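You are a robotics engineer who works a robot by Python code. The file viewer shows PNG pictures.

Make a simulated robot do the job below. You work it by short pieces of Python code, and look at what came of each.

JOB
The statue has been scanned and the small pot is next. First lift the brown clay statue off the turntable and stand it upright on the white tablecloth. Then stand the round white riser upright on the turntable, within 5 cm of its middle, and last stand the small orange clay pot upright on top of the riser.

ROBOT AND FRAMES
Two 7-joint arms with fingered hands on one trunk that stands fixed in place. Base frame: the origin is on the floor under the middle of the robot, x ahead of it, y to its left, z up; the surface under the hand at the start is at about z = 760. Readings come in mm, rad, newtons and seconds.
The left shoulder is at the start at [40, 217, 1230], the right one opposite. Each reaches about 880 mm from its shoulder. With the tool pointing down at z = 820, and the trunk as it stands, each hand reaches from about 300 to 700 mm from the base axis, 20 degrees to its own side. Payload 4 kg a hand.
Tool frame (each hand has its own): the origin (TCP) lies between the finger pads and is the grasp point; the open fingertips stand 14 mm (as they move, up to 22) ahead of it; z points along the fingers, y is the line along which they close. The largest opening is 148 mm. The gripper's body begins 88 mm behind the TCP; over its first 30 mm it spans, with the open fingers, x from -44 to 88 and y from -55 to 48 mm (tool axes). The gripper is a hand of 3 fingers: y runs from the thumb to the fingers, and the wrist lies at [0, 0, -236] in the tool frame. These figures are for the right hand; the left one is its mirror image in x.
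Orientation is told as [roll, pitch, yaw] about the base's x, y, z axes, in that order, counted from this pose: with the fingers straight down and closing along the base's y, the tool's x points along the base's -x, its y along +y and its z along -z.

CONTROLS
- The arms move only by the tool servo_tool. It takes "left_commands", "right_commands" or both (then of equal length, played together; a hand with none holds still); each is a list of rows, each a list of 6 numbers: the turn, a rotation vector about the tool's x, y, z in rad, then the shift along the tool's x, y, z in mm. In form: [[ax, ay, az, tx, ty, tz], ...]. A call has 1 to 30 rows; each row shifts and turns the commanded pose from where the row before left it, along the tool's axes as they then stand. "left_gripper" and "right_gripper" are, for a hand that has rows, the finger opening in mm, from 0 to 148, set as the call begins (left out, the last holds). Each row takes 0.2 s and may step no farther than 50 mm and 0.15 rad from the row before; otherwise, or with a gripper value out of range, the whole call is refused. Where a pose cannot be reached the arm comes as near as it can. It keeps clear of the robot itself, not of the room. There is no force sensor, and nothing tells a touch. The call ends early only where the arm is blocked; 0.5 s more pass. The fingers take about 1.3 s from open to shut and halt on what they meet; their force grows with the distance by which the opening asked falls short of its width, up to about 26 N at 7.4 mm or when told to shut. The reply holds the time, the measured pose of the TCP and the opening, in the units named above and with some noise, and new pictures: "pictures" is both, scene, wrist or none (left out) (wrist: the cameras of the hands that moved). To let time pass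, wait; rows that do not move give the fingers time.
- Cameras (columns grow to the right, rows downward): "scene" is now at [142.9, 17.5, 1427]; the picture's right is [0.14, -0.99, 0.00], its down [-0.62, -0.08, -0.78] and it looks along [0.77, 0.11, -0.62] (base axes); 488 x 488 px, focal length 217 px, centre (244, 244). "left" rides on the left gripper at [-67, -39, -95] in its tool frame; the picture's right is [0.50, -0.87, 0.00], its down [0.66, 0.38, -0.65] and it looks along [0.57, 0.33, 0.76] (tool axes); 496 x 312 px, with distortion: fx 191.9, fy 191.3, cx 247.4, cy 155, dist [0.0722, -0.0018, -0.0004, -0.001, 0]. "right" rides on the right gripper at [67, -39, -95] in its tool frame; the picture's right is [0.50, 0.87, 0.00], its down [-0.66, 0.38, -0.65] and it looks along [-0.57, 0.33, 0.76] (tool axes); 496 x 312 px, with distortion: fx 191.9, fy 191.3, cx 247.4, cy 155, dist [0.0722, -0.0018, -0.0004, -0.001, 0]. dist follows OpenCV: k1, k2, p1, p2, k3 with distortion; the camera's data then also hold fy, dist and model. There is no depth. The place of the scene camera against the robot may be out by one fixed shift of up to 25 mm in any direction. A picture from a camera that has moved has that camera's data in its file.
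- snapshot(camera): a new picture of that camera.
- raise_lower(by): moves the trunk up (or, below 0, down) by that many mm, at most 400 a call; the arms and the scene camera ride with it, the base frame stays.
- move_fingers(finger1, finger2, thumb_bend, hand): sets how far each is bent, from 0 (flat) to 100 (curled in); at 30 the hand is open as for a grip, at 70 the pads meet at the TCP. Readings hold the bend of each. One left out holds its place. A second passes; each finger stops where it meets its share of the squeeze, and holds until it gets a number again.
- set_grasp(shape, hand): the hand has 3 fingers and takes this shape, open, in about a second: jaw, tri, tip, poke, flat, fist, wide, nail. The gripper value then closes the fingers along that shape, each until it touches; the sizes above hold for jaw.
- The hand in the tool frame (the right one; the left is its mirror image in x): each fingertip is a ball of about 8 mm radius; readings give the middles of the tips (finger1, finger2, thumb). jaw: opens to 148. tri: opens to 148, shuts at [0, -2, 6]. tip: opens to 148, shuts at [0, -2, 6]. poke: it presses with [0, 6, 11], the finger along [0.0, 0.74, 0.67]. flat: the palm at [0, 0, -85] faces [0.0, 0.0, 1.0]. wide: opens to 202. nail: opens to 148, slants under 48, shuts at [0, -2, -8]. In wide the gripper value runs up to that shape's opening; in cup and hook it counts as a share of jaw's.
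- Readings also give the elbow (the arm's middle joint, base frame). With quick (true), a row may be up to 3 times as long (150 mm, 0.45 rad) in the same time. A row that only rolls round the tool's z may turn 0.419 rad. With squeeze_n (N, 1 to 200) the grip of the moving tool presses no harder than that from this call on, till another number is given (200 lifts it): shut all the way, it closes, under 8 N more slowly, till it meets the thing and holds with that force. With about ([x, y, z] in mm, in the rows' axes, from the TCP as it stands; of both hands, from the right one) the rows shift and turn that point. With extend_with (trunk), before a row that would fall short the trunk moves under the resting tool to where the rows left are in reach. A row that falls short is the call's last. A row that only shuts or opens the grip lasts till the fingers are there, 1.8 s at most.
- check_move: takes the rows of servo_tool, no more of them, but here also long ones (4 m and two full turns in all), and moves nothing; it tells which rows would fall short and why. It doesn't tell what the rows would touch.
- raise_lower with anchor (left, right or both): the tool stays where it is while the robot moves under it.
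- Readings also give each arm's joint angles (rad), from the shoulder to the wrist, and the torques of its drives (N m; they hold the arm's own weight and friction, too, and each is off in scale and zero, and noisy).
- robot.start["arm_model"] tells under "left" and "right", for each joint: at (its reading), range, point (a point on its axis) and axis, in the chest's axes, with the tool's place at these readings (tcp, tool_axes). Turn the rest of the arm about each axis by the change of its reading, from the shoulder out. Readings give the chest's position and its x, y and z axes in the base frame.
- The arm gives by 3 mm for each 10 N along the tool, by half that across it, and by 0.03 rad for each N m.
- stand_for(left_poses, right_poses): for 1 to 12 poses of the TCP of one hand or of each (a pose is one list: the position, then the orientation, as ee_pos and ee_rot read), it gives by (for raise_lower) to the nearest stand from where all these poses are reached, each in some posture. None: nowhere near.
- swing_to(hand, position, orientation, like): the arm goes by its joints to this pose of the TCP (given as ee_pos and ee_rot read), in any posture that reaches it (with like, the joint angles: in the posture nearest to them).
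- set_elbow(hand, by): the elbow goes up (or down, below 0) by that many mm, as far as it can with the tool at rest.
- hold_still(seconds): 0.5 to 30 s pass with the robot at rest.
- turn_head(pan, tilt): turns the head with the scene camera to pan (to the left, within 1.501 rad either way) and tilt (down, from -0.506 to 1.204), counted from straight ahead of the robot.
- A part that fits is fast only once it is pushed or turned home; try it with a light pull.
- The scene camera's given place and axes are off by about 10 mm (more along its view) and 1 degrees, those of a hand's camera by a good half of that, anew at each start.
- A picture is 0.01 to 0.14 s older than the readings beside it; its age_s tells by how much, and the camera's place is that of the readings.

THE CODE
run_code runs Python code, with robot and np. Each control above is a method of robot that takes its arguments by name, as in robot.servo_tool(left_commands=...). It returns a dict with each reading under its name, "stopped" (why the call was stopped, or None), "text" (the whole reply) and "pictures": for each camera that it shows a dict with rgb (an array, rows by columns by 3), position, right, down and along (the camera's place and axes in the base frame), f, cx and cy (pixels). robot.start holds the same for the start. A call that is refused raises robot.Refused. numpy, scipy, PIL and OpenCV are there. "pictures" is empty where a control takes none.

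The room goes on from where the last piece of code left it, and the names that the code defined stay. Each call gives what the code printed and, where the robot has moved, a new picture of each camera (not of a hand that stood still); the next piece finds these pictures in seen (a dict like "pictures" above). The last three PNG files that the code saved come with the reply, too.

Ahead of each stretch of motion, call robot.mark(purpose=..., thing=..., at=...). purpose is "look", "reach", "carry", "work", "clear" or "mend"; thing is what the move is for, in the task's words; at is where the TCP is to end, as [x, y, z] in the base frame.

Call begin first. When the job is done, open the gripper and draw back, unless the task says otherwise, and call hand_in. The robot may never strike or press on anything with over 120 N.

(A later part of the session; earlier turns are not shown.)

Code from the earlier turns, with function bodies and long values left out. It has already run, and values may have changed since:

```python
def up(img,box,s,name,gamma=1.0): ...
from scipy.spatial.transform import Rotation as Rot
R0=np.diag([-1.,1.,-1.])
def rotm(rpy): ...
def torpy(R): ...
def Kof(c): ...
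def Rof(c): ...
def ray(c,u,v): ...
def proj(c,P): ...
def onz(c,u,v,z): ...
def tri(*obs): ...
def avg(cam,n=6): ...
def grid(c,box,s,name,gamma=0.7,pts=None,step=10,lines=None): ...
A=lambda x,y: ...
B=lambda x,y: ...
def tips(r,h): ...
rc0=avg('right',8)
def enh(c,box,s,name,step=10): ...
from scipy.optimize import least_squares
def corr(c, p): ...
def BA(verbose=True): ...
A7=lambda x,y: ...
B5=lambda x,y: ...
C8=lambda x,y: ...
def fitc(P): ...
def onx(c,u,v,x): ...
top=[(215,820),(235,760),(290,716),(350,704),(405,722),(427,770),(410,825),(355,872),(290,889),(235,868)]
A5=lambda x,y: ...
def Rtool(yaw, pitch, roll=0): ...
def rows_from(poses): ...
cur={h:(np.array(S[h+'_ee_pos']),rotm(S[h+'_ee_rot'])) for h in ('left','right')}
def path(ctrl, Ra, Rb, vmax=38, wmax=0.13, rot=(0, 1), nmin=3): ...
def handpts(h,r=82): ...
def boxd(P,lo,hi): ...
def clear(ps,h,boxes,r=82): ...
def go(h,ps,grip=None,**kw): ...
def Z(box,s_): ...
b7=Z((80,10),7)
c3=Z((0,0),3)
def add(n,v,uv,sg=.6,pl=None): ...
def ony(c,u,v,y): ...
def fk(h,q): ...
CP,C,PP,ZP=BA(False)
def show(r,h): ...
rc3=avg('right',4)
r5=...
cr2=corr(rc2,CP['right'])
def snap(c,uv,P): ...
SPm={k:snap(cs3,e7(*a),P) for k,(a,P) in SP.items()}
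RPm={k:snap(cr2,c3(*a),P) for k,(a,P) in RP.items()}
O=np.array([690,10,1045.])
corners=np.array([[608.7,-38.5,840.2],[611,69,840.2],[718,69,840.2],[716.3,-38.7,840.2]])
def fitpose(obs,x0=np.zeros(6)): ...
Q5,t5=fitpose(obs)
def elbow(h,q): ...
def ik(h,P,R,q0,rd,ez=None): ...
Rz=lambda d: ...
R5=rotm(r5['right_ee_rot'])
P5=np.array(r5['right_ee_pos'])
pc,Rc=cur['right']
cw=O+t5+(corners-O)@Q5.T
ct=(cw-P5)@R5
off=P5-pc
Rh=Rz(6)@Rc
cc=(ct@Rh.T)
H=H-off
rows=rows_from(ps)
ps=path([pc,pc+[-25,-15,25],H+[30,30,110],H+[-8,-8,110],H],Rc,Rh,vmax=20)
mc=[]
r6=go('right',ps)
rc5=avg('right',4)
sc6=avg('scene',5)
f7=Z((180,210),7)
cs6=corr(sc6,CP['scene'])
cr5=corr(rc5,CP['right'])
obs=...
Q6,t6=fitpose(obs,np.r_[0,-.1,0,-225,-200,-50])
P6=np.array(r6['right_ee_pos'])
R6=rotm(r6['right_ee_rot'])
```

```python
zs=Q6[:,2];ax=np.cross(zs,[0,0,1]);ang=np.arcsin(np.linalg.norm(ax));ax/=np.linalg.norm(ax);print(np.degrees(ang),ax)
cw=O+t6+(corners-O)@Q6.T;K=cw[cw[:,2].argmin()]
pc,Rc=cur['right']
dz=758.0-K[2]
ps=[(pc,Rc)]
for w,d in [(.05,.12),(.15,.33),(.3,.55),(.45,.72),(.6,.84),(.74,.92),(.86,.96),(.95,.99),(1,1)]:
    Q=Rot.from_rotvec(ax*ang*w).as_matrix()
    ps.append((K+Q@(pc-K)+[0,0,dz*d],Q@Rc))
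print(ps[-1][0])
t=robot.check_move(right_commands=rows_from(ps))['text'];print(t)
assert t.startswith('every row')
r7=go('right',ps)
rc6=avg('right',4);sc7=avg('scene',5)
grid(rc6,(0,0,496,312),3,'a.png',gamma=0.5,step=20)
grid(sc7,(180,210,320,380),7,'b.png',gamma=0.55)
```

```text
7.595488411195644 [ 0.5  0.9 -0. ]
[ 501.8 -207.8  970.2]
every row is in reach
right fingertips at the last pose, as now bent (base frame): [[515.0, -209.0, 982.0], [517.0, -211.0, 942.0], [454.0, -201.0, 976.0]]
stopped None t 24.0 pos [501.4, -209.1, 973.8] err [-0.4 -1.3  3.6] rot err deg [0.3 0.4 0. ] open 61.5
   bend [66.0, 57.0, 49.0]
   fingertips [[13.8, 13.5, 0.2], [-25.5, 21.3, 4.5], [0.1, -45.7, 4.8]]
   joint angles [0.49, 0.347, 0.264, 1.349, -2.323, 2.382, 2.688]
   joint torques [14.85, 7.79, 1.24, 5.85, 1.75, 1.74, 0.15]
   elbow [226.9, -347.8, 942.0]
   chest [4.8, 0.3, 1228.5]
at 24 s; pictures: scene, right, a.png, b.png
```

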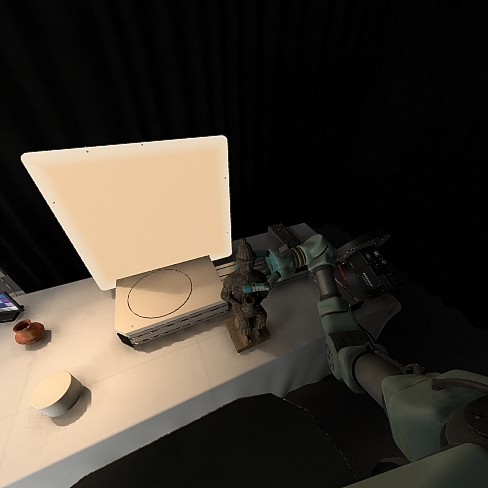

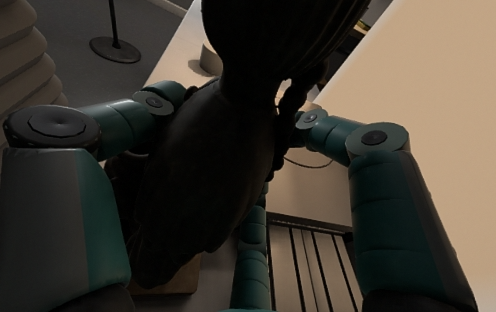

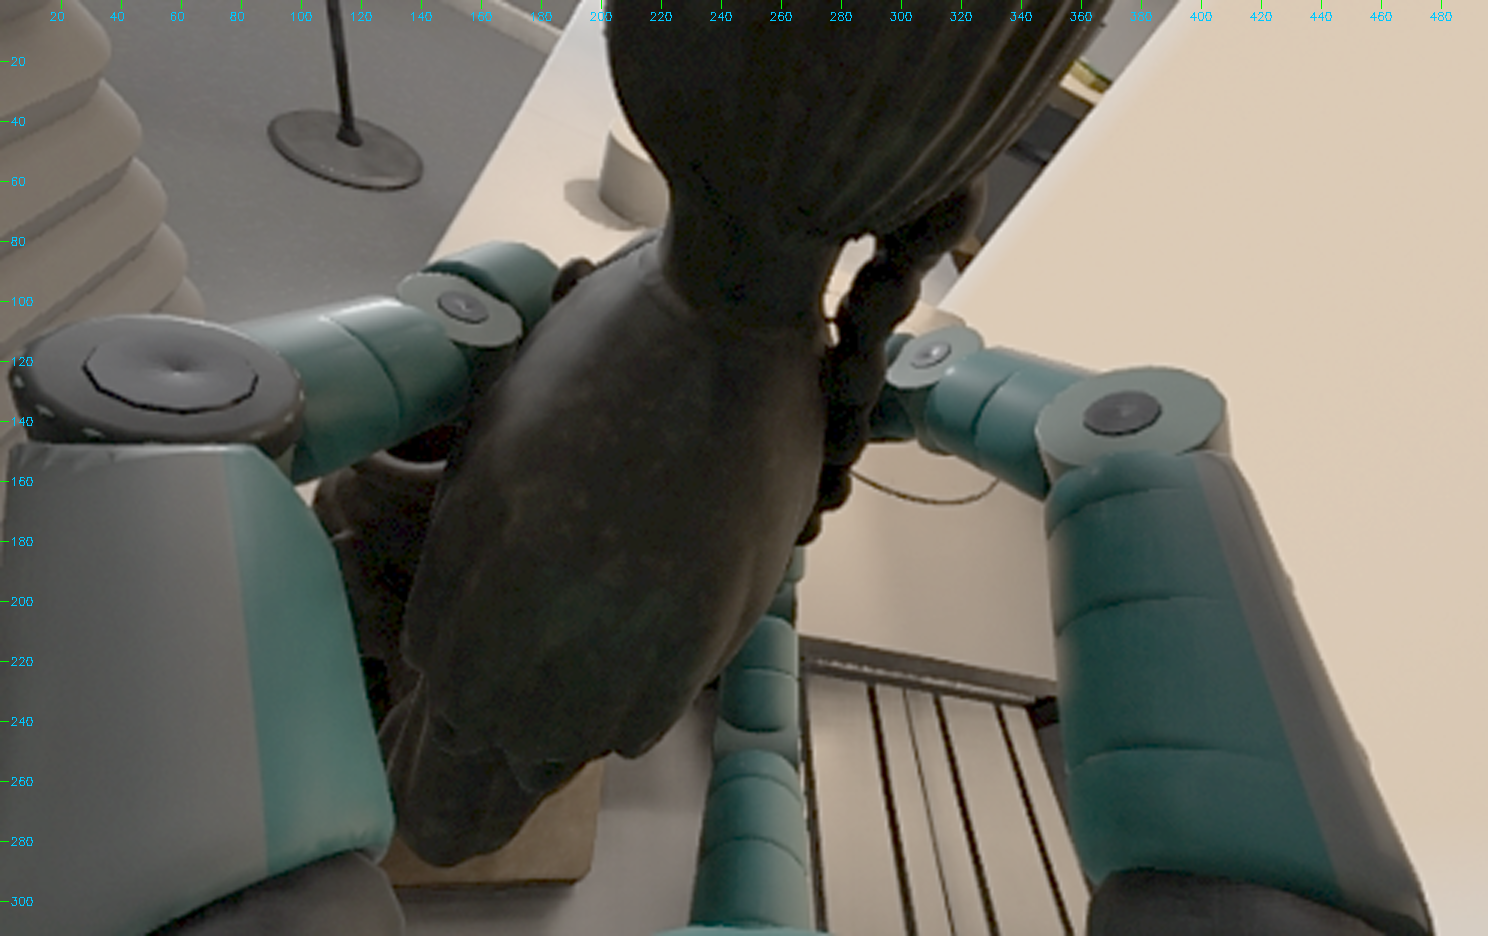

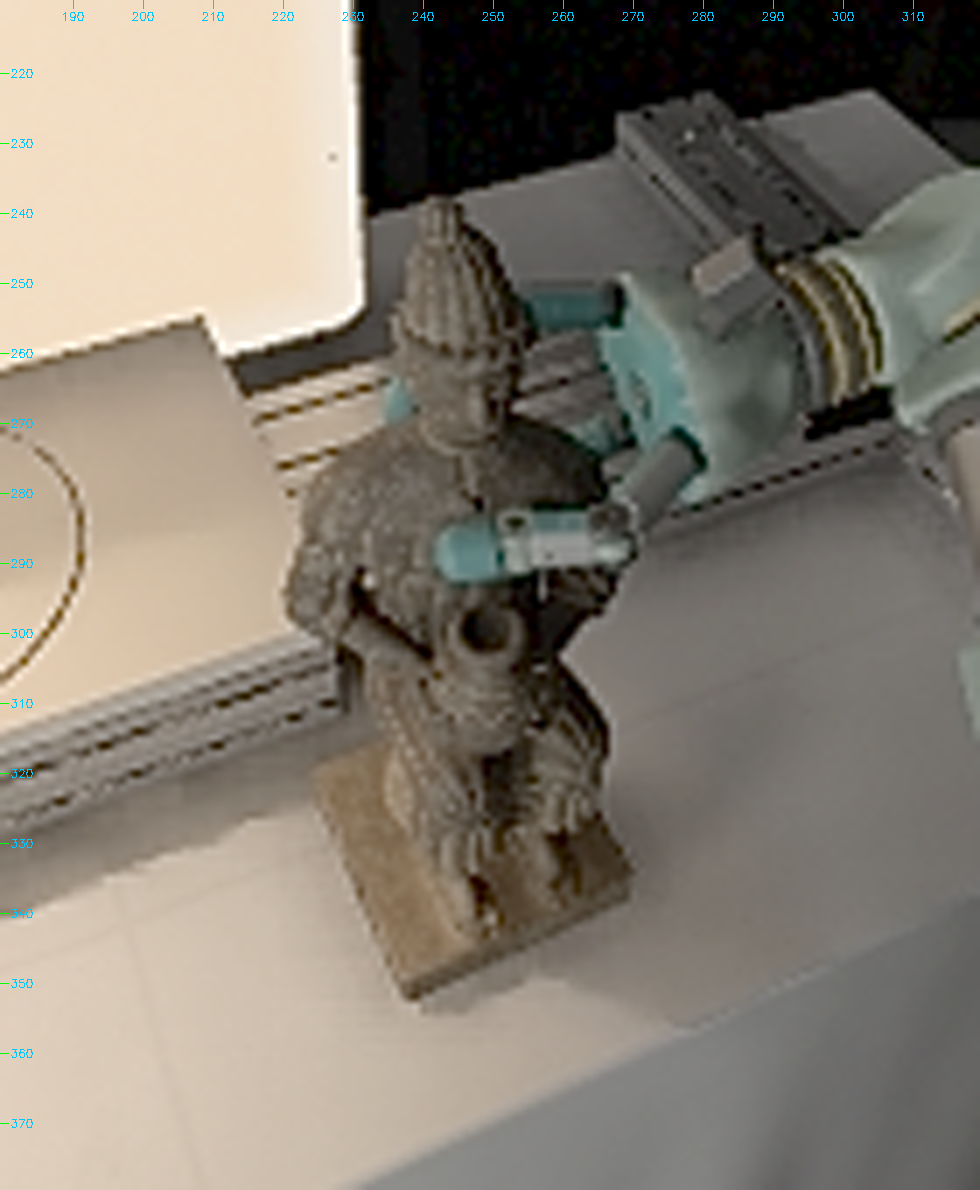

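```python
cs7=corr(sc7,CP['scene']);cr6=corr(rc6,CP['right'])
obs=[(cs7,SPm[k],f7(*a),sg) for k,(a,sg) in {'knob':((443,215),.8),'FLt':((404,985),.8),'FLb':((412,1000),.8),'FRt':((635,876),.8),'FRb':((630,897),.8),'BLt':((315,774),.8),'jug':((488,630),.5)}.items()]
obs+=[(cr6,RPm[k],c3(*a),sg) for k,(a,sg) in {'BRt':((591,866),1),'BRb':((580,882),1),'button':((576,260),2),'gap':((859,239),2)}.items()]
Q7,t7=fitpose(obs,np.r_[0,0,0,-205,-220,-80])
```

```text
rot deg [-0.6 -0.5  2.2] +- [0.3 0.2 0.5] shift [-201.4 -221.7  -78.4] +- [0.5 0.7 0.7] res [ 2.4  2.4  0.9  0.2 -0.3  0.   0.5  1.   0.5  0.6 -0.1  0.8 -0.3  1.4
 -0.1 -0.5  0.7  0.9  2.  -0.7  1.  -0.5]
corners [[ 410.9 -265.5  761.7]
 [ 409.2 -158.   760.5]
 [ 516.1 -154.   761.4]
 [ 518.5 -261.6  762.6]]
at 24 s; pictures: none, as the robot has not moved
```

```python
pc,Rc=cur['right']
END=pc-135*Rc[:,2]+[14,0,25]
ps=path([pc,pc-25*Rc[:,2]+[12,0,4],pc-90*Rc[:,2]+[14,0,6],END],Rc,Rc,vmax=32)
t=robot.check_move(right_commands=rows_from(ps))['text'];print(END,t)
assert t.startswith('every row')
robot.mark(purpose="clear",thing="brown clay statue",at=[float(v) for v in END])
r8=robot.servo_tool(right_commands=[[0]*6],right_gripper=148)
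show(r8,'right')
if r8['right_opening']>140:
    r9=go('right',ps)
rc7=avg('right',3);sc8=avg('scene',4)
grid(rc7,(0,0,496,312),2,'a.png',gamma=0.5,step=20)
grid(sc8,(180,210,320,380),6,'b.png',gamma=0.55)
```

```text
[ 506.7 -341.3 1013.1] every row is in reach
right fingertips at the last pose, as now bent (base frame): [[521.0, -342.0, 1026.0], [523.0, -344.0, 986.0], [461.0, -335.0, 1018.0]]
stopped None t 26.6 pos [499.5, -210.6, 970.4] rot [-0.737, 1.391, -2.384] open 147.4
   bend [30.0, 30.0, 30.0]
   fingertips [[70.5, 40.4, 5.0], [-70.9, 40.8, 6.6], [0.6, -82.1, 6.1]]
   joint angles [0.487, 0.349, 0.258, 1.342, -2.321, 2.377, 2.674]
   joint torques [13.68, 7.53, 1.0, 5.05, 0.9, 0.48, -0.03]
   tips [[ 549.  -200.4 1034.2]
 [ 531.1 -216.2  894.9]
 [ 418.8 -197.6  980. ]]
stopped None t 29.3 pos [507.7, -341.8, 1011.8] err [ 1.  -0.5 -1.3] rot err deg [ 0.   0.1 -0.1] open 147.4
   bend [30.0, 30.0, 30.0]
   fingertips [[70.5, 40.4, 5.0], [-70.9, 40.8, 6.6], [0.6, -82.1, 6.1]]
   joint angles [0.67, 0.681, 0.063, 0.944, -2.182, 2.536, 2.379]
   joint torques [13.28, 10.52, 2.82, 4.89, 0.78, 0.63, 0.07]
   elbow [240.6, -448.0, 1026.0]
   chest [4.5, -0.0, 1228.2]
at 29 s; pictures: scene, right, a.png, b.png
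```

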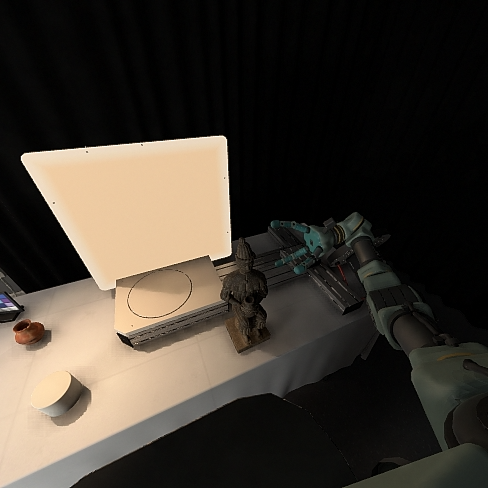

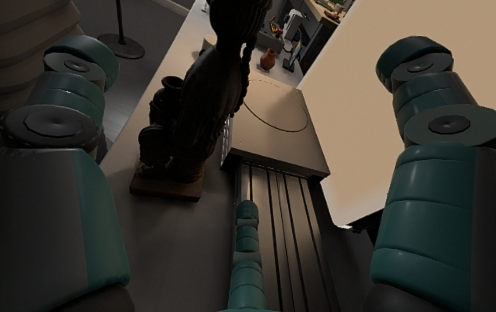

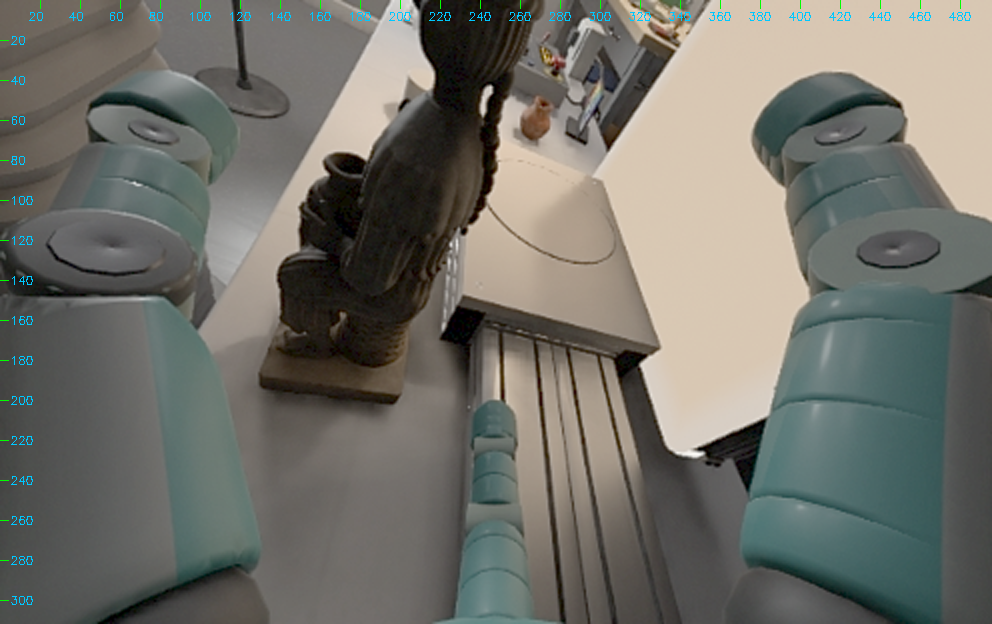

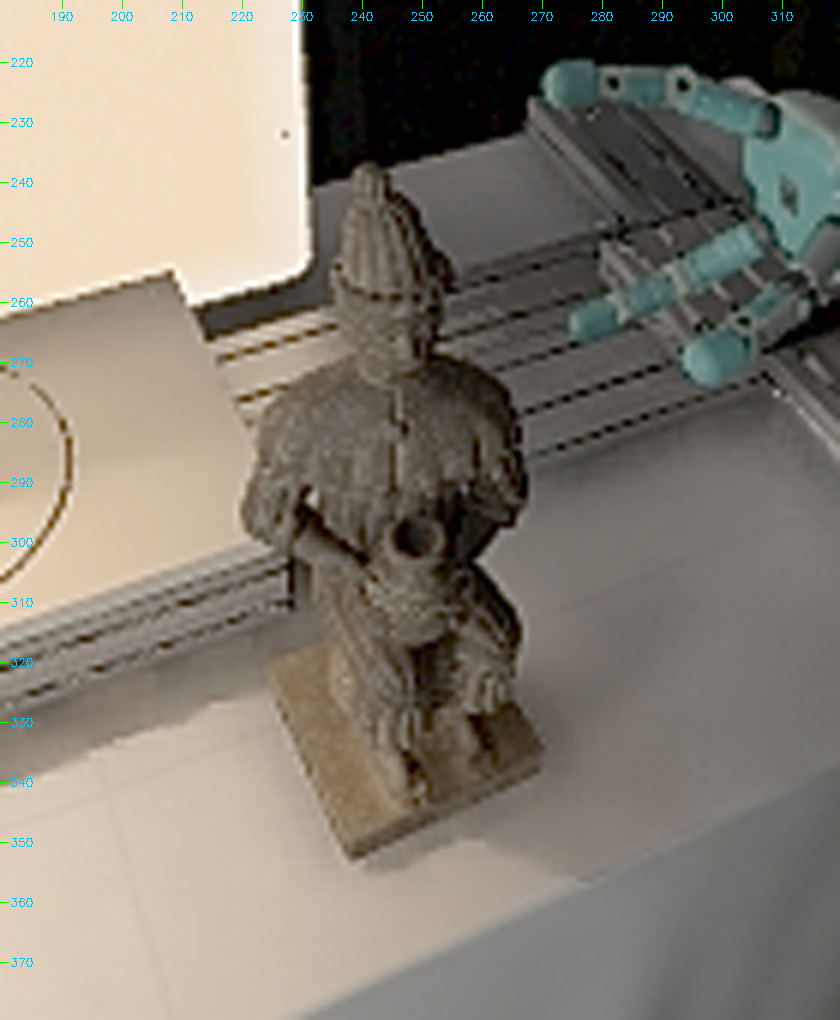

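```python
robot.mark(purpose="look",thing="round white riser",at=[float(v) for v in r9['left_ee_pos']])
r10=robot.turn_head(pan=0.27,tilt=0.70)
sc9=avg('scene',6)
cr3=corr(rc3,CP['right'])
tops=[(C['s0'],[C8(*p) for p in top]),(C['r1'],[b7(*p) for p in [(75,120),(95,88),(140,77),(220,88),(300,125),(370,182),(391,228),(370,260),(320,269),(240,255),(160,215),(100,165)]]),
(cr3,[c3(*p) for p in [(36,107),(60,88),(100,84),(160,93),(220,119),(255,152),(258,175),(235,192),(200,194),(140,184),(80,158),(45,130)]]),(C['r0'],[A5(*p) for p in [(358,580),(380,532),(440,492),(385,625)]])]
bots=[(C['s0'],[C8(*p) for p in [(275,955),(320,972),(380,960),(430,925),(458,880)]]),(C['r1'],[b7(*p) for p in [(290,417),(340,413),(378,392)]]),(cr3,[c3(*p) for p in [(80,232),(130,260),(200,274),(250,268),(267,245)]]),(C['r0'],[A5(*p) for p in [(305,525),(330,475),(400,430)]])]
def cylres(x):
    r=[]
    for L,z in ((tops,x[3]),(bots,x[4])):
        for c,uv in L: r+=[np.linalg.norm(onz(c,*p,z)[:2]-x[:2])-x[2] for p in uv]
    return np.array(r)
o=least_squares(cylres,[485,292,40,818,760]);print(o.x,o.fun.std())
cs9=corr(sc9,CP['scene'])
def circ(c0,r,z): 
    a=np.linspace(0,2*np.pi,40);return np.c_[c0[0]+r*np.cos(a),c0[1]+r*np.sin(a),np.full(40,z)]
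grid(cs9,(140,200,370,360),6,'a.png',gamma=0.8,lines=[proj(cs9,circ(o.x,o.x[2],o.x[3])),proj(cs9,circ(o.x,o.x[2],o.x[4])),proj(cs9,circ((664,13.5),101,840))])
grid(rc7,(240,25,310,85),12,'b.png',gamma=0.7)
grid(rc0,(320,145,375,200),12,'c.png',gamma=0.7)
```

```text
[483.6 289.1  39.6 817.4 758.6] 1.4606874193621135
at 31 s; pictures: scene, a.png, b.png, c.png
```

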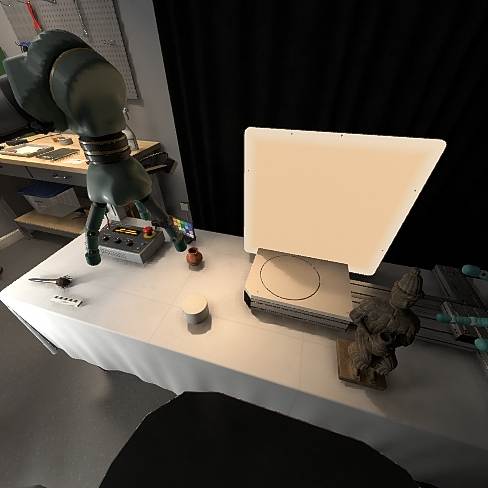

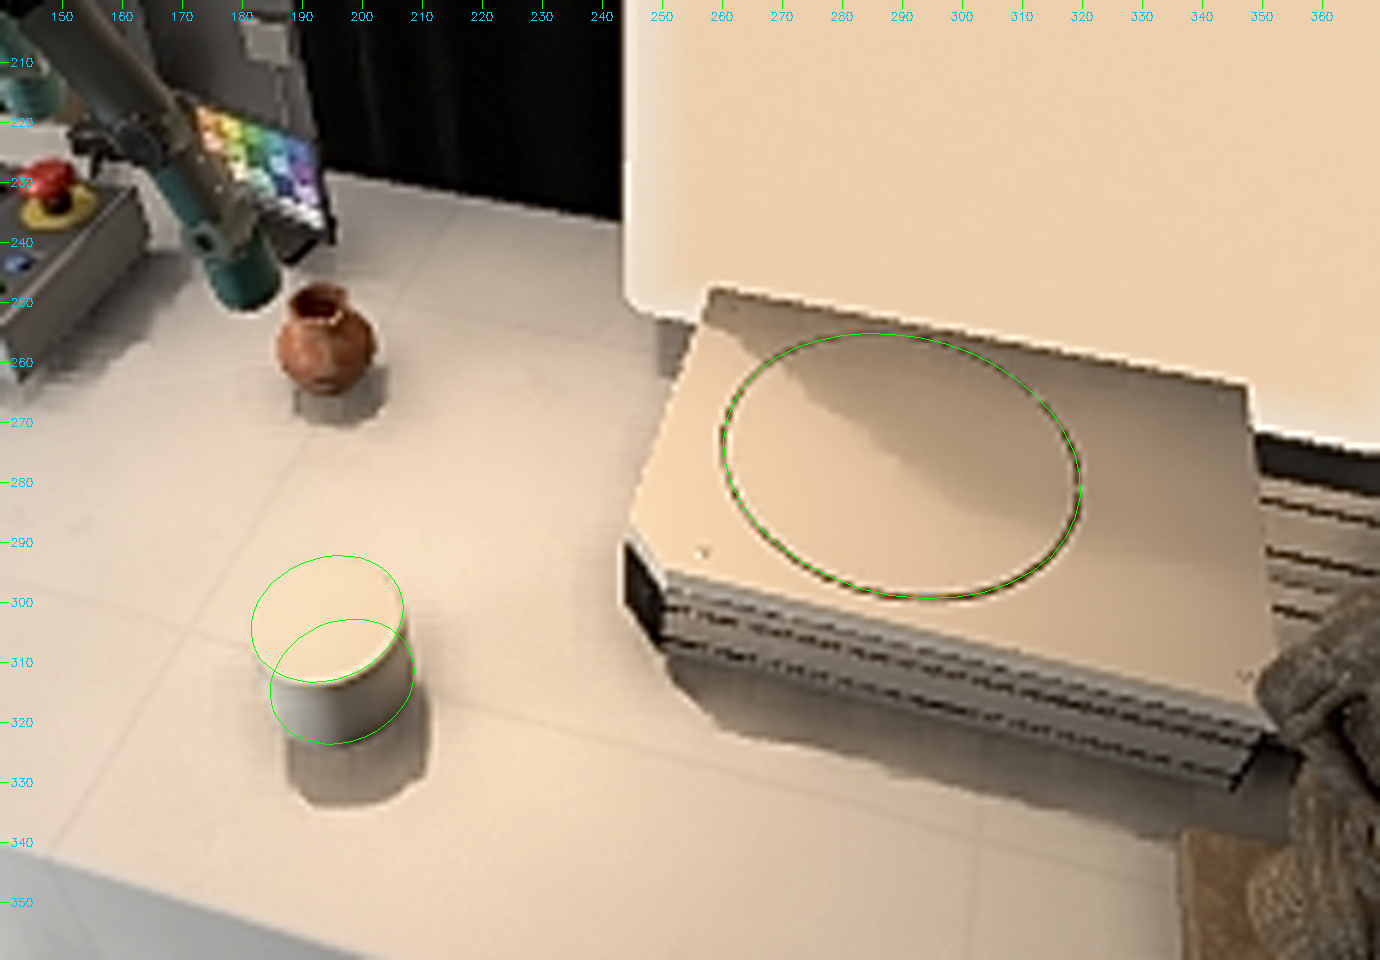

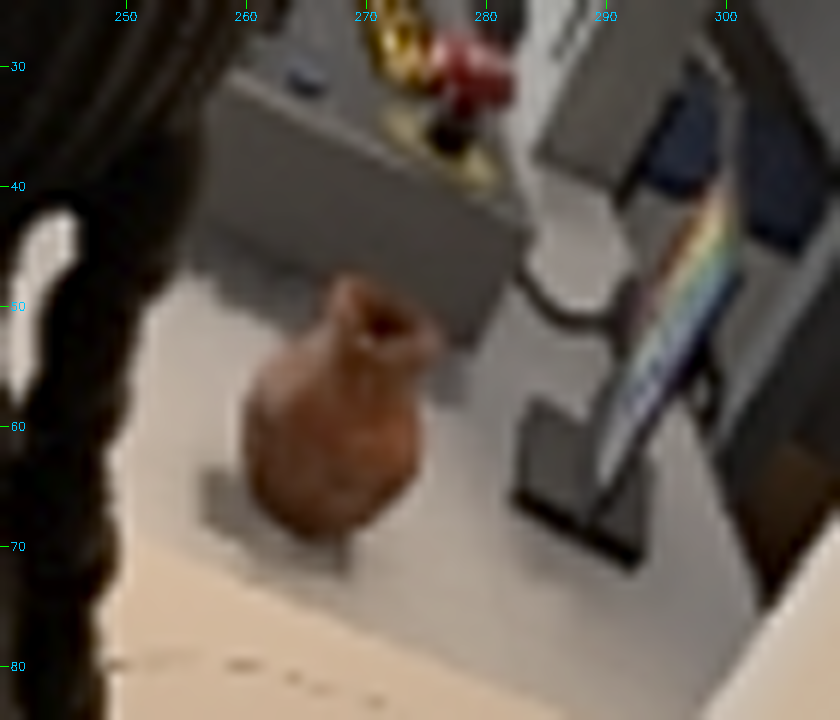

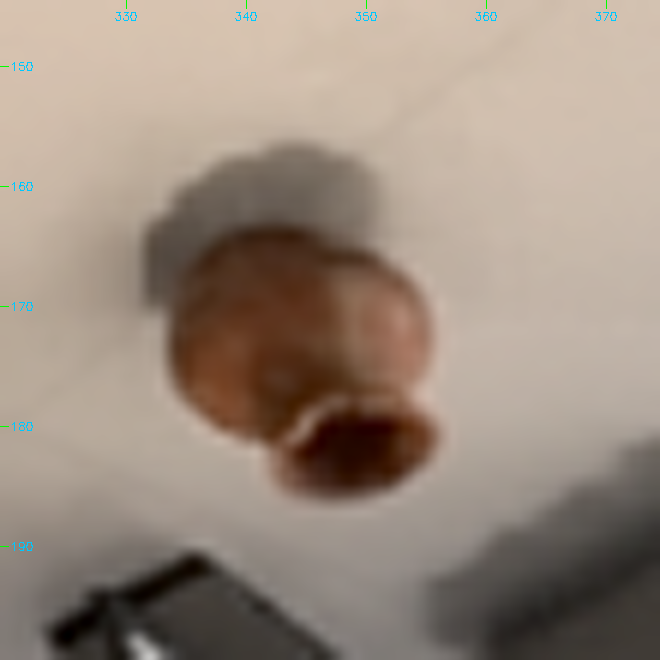

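```python
def Rdown(yaw,tilt,az):
    a=np.radians(az);axis=np.array([np.sin(a),-np.cos(a),0])
    return Rot.from_rotvec(axis*np.radians(tilt)).as_matrix()@Rz(yaw)@R0
cur['left']=(np.array(r10['left_ee_pos']),rotm(r10['left_ee_rot']))
RIS=np.array([483.6,289.1,793.]);TT=np.array([664.,13.5,840.2])
Rr=Rdown(-22,14,0);Gr=RIS-6*Rr[:,2];print(Rr[:,2].tolist(),Gr)
Rt=Rz(-18)@Rr;Gt=np.r_[TT[:2],TT[2]+793-759.5]-6*Rt[:,2]
Rp=Rdown(-15,26,15);Gp=np.array([700,400,790.])-4*Rp[:,2]
Rq=Rz(-30)@Rp;Gq=np.array([664,13.5,930.5])-4*Rq[:,2]
q=np.array(r10['left_joint angles'])
for P,R in [(Gr,Rr),(Gt+[0,0,40],Rt),(Gt,Rt),(Gp,Rp),(Gq,Rq)]:
    q,e,err=ik('left',P,R,q,r10);print(np.round(q,2).tolist(),e,round(err,1),np.linalg.norm(P-236*R[:,2]-[39,217,1229]).round())
pp=[cur['left'],(Gr-90*Rr[:,2],Rr),(Gr,Rr),(Gr+[0,0,110],Rr),(Gt+[0,0,40],Rt),(Gt,Rt),(Gt-90*Rt[:,2],Rt),(Gp-120*Rp[:,2],Rp),(Gp,Rp),(Gp+[0,0,150],Rp),(Gq+[0,0,30],Rq),(Gq,Rq)]
print(robot.check_move(left_commands=rows_from(pp))['text'])
ps=path([cur['left'][0],Gr-200*Rr[:,2],Gr-110*Rr[:,2],Gr],cur['left'][1],Rr,vmax=36,rot=(0,.7))
print(len(ps),robot.check_move(left_commands=rows_from(ps))['text'])
```

```text
[0.2419218955996677, 0.0, -0.9702957262759965] [482.1 289.1 798.8]
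[1.15, 0.93, -1.66, 1.84, -2.54, 1.31, -1.25] [ 259.3  490.1 1128.2] 0.0 441.0
[1.43, 0.09, -1.57, 0.92, -2.24, 1.51, -1.84] [ 401.8  217.6 1177.4] 0.1 604.0
[1.36, 0.07, -1.57, 0.86, -2.26, 1.44, -1.84] [ 397.4  209.2 1152.9] 0.0 611.0
[1.14, 0.57, -1.43, 0.73, -2.25, 0.98, -1.8] [ 335.7  386.6 1099.3] 0.0 622.0
[1.43, 0.22, -1.6, 1.26, -2.42, 1.37, -1.61] [ 398.3  264.6 1177. ] 0.0 558.0
every row is in reach
left fingertips at the last pose, as now bent (base frame): [[735.0, -5.0, 967.0], [647.0, 92.0, 913.0], [610.0, -45.0, 913.0]]
13 every row is in reach
left fingertips at the last pose, as now bent (base frame): [[562.0, 301.0, 815.0], [434.0, 354.0, 783.0], [454.0, 213.0, 788.0]]
at 31 s; pictures: scene
```

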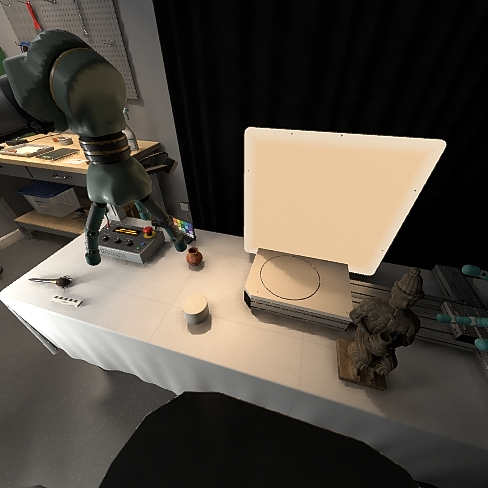

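```python
ps=path([cur['left'][0],Gr-200*Rr[:,2],Gr-110*Rr[:,2],Gr],cur['left'][1],Rr,vmax=32,rot=(0,.7))
robot.mark(purpose="reach",thing="round white riser",at=[float(v) for v in Gr])
r11=go('left',ps,grip=122)
lc1=avg('left',4);sc10=avg('scene',4)
cl1=corr(lc1,CP['left'])
grid(cl1,(0,0,496,312),3,'a.png',gamma=0.8,step=20,lines=[proj(cl1,circ(RIS,40,818.5))])
grid(sc10,(140,230,260,350),8,'b.png',gamma=0.8)
```

```text
stopped None t 34.9 pos [482.3, 290.2, 799.7] err [0.2 1.1 0.9] rot err deg [ 0.2 -0.1 -0.1] open 121.7
   bend [37.0, 37.0, 38.0]
   fingertips [[-59.9, 34.7, 6.1], [58.9, 35.0, 6.0], [-0.4, -68.4, 6.2]]
   joint angles [1.159, 0.942, -1.665, 1.873, -2.553, 1.325, -1.232]
   joint torques [17.23, 3.34, 5.28, 1.63, 0.03, -0.19, -0.04]
   elbow [259.9, 495.9, 1129.2]
   chest [4.8, -0.1, 1228.2]
at 35 s; pictures: scene, left, a.png, b.png
```

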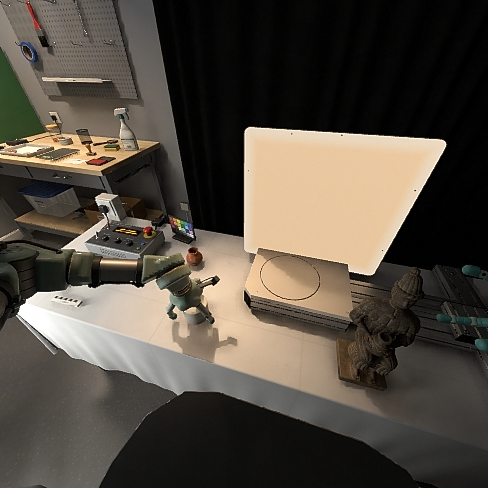

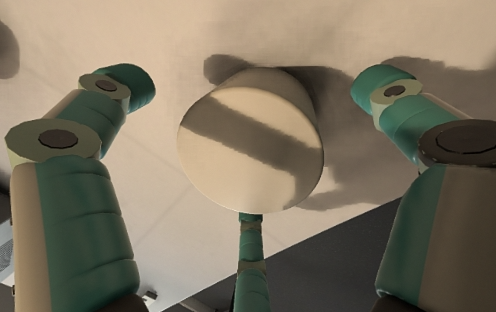

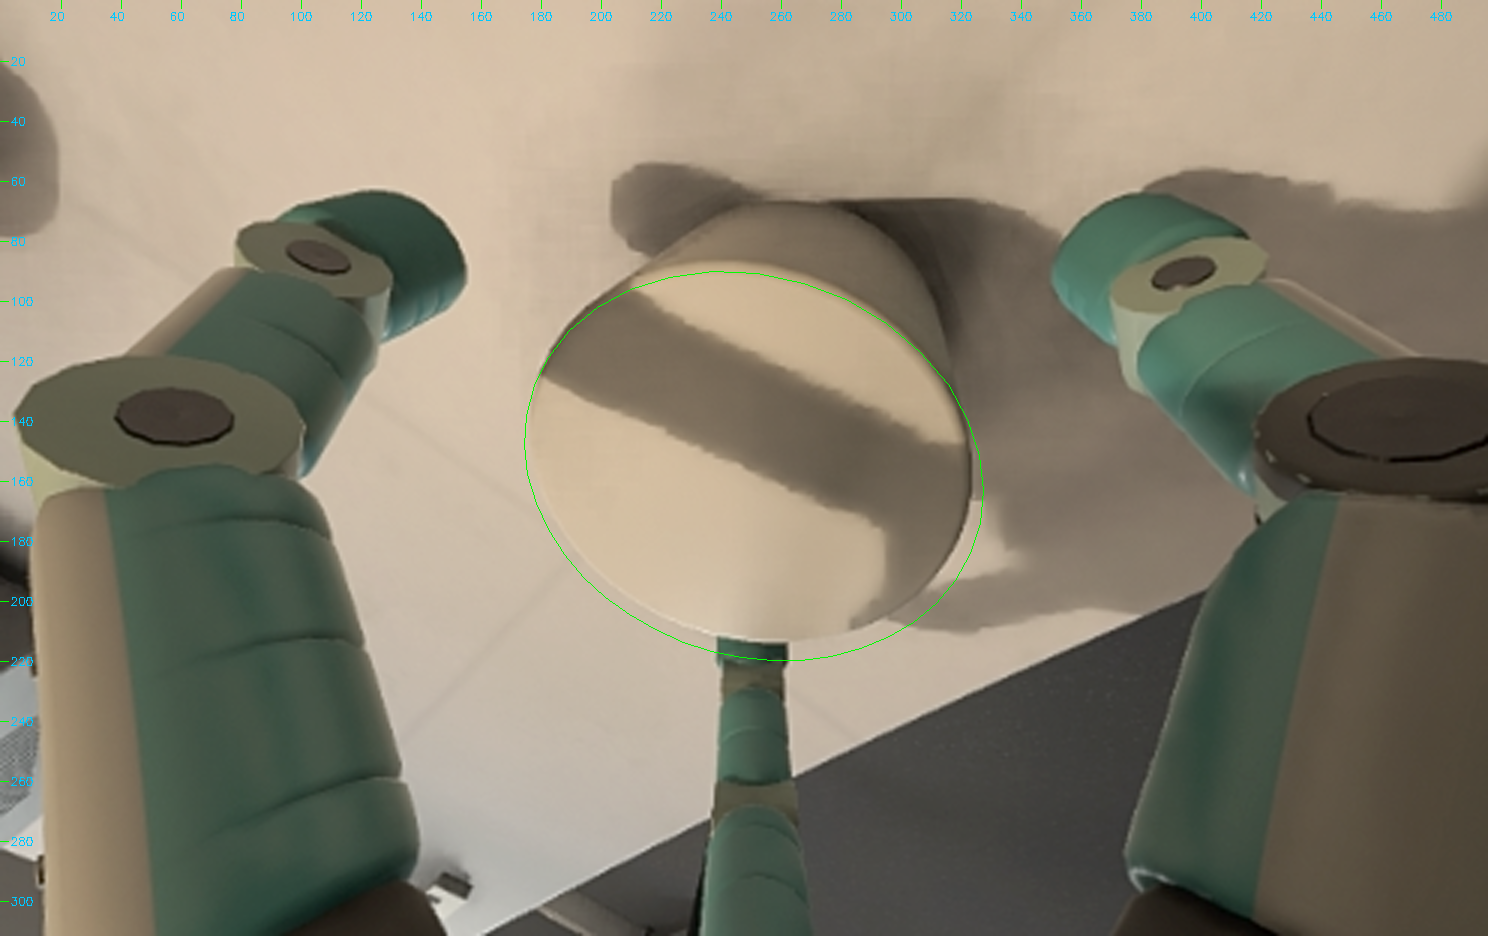

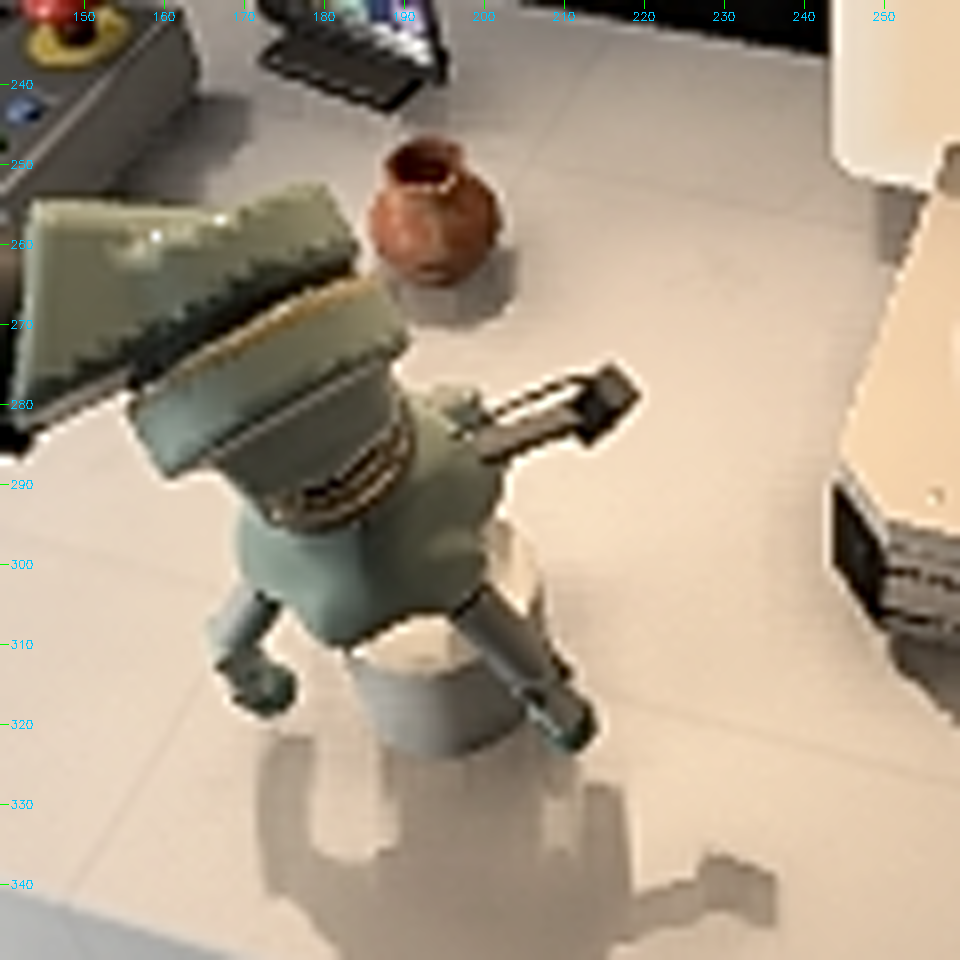

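```python
r12=robot.servo_tool(left_commands=[[0]*6],left_gripper=0,squeeze_n=10)
show(r12,'left')
lc2=avg('left',3)
if 70<r12['left_opening']<88:
    pc,Rc=cur['left']
    T=tips(r12,'left');cen,rad=fitc(T);print('grip centre',cen,rad)
    rel=np.r_[cen,760.]-pc     # riser foot from the commanded TCP
    Rt=Rz(-18)@Rc;Gt=np.r_[TT[:2],840.]-Rz(-18)@rel
    HV=Gt+[0,0,12]
    ps=path([pc,pc+[0,0,130],pc+[45,-50,165],HV+[-35,55,65],HV+[0,0,45],HV],Rc,Rt,vmax=32,rot=(.1,.85))
    PB={'plate':([546,-186,750],[780,152,840]),'panel':([785,-300,780],[830,220,1320])}
    print(clear(ps,'left',PB,r=50))
    dd=[int(boxd(circ((p+R@Rc.T@rel),40,(p+R@Rc.T@rel)[2]),*PB['plate']).min()) for p,R in ps];print(dd)
    t=robot.check_move(left_commands=rows_from(ps))['text'];print(t)
    if t.startswith('every row') and min(dd)>=11:
        robot.mark(purpose="carry",thing="round white riser",at=[float(v) for v in Gt])
        r13=go('left',ps)
lc3=avg('left',4);sc11=avg('scene',4)
grid(lc3,(0,0,496,312),2,'a.png',gamma=0.8,step=20)
grid(sc11,(220,200,360,340),7,'b.png',gamma=0.8)
grid(lc2,(0,0,496,312),2,'c.png',gamma=0.8,step=20)
```

```text
stopped None t 37.6 pos [482.2, 291.3, 799.5] rot [0.097, -0.225, -0.395] open 75.7
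   bend [50.0, 50.0, 49.0]
   fingertips [[-40.6, 21.7, 6.9], [39.2, 22.6, 5.4], [0.1, -47.2, 5.2]]
   joint angles [1.157, 0.942, -1.665, 1.873, -2.553, 1.323, -1.232]
   joint torques [18.47, 2.86, 5.47, 1.66, 0.04, 0.02, -0.04]
   tips [[528.3 296.2 803.9]
 [456.4 327.  787.6]
 [466.2 247.6 790. ]]
grip centre [483.1 290. ] 45.604483339303926
{'plate': [83, 90, 104, 99, 92, 86, 81, 79, 82, 84, 84, 80, 76, 68, 55, 38, 27], 'panel': [248, 248, 247, 241, 229, 212, 194, 177, 160, 144, 127, 111, 94, 79, 64, 57, 57]}
[111, 111, 109, 102, 88, 73, 61, 57, 62, 65, 65, 64, 60, 52, 39, 22, 12]
every row is in reach
left fingertips at the last pose, as now bent (base frame): [[707.0, 5.0, 899.0], [649.0, 55.0, 881.0], [634.0, -23.0, 883.0]]
stopped None t 42.0 pos [663.1, 13.3, 891.1] err [0.3 0.3 0.3] rot err deg [ 0.3 -0.2  0.1] open 75.1
   bend [50.0, 50.0, 49.0]
   fingertips [[-39.1, 23.1, 6.4], [38.9, 22.9, 5.5], [-0.2, -45.6, 6.2]]
   joint angles [1.41, 0.094, -1.625, 0.953, -2.22, 1.438, -1.777]
   joint torques [30.54, 0.24, 5.12, 0.75, -0.17, -0.16, 0.04]
   elbow [401.7, 220.6, 1169.2]
   chest [6.4, -3.3, 1228.1]
at 42 s; pictures: scene, left, a.png, b.png, c.png
```

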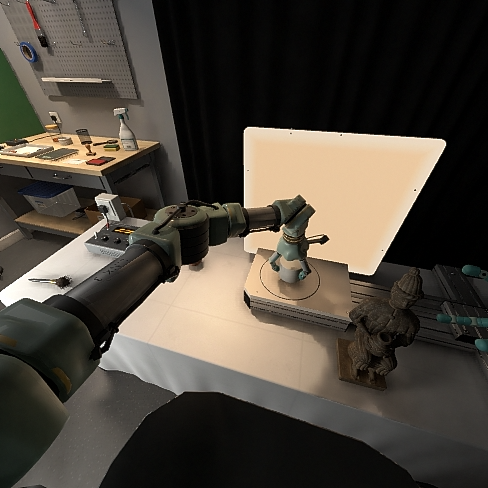

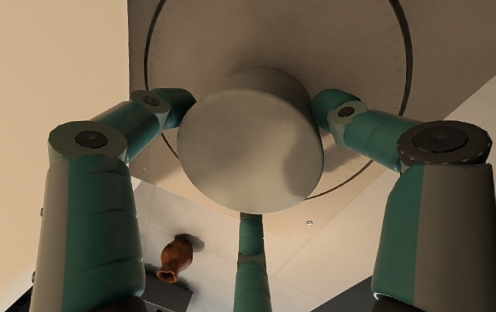

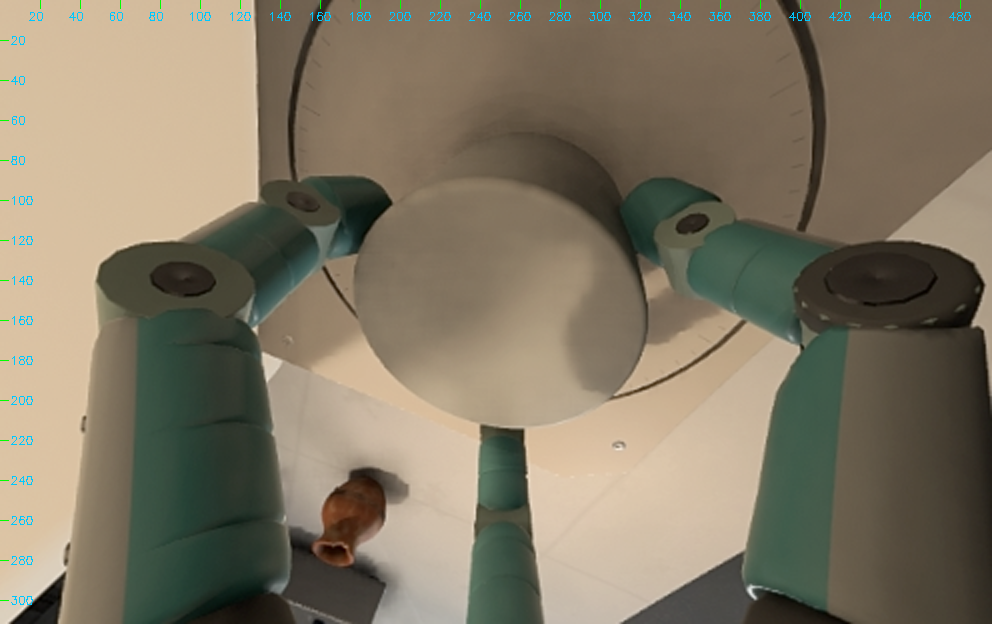

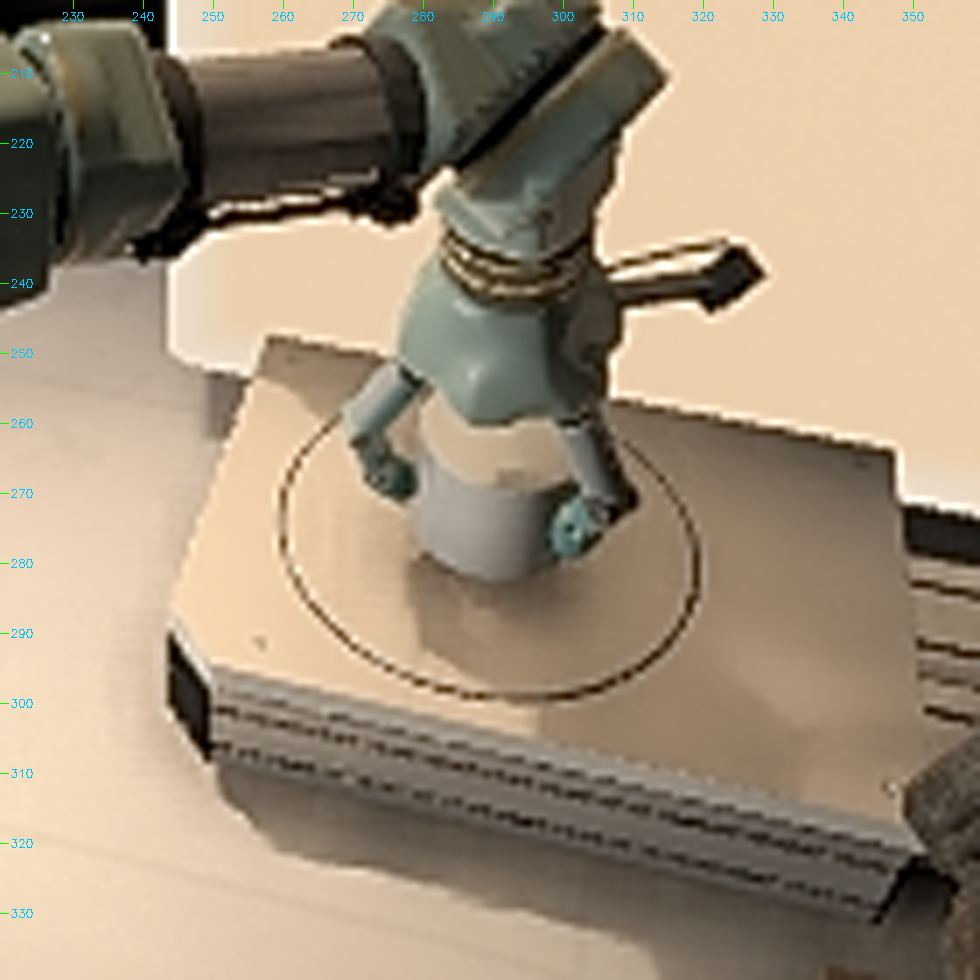

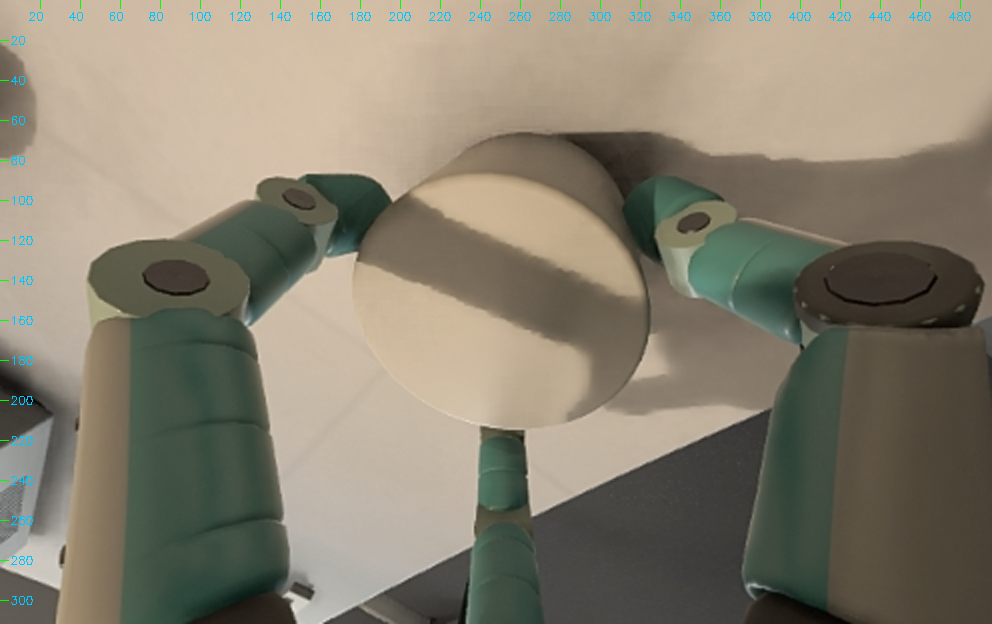

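```python
pc,Rc=cur['left']
ps=[(pc+[0,0,-d],Rc) for d in (0,4,8,11,13.5)]
r14=go('left',ps)
lc4=avg('left',4);sc12=avg('scene',4)
cl4=corr(lc4,CP['left']);cs12=corr(sc12,CP['scene'])
grid(cl4,(0,0,496,312),3,'a.png',gamma=0.8,step=20,lines=[proj(cl4,circ(TT,101,840))])
grid(cs12,(240,230,340,320),9,'b.png',gamma=0.8,lines=[proj(cs12,circ(TT,39,840))])
```

```text
stopped None t 43.1 pos [662.5, 13.2, 879.8] err [-0.3  0.2  2.5] rot err deg [ 0.4 -0.1  0.1] open 75.0
   bend [50.0, 50.0, 50.0]
   fingertips [[-39.1, 23.1, 6.4], [38.9, 22.9, 5.5], [-0.2, -45.6, 6.2]]
   joint angles [1.391, 0.086, -1.628, 0.927, -2.22, 1.417, -1.78]
   joint torques [26.55, -0.45, 4.02, 0.56, 0.16, -0.18, -0.03]
   elbow [399.6, 214.1, 1161.6]
   chest [5.9, -3.3, 1228.1]
at 43 s; pictures: scene, left, a.png, b.png
```

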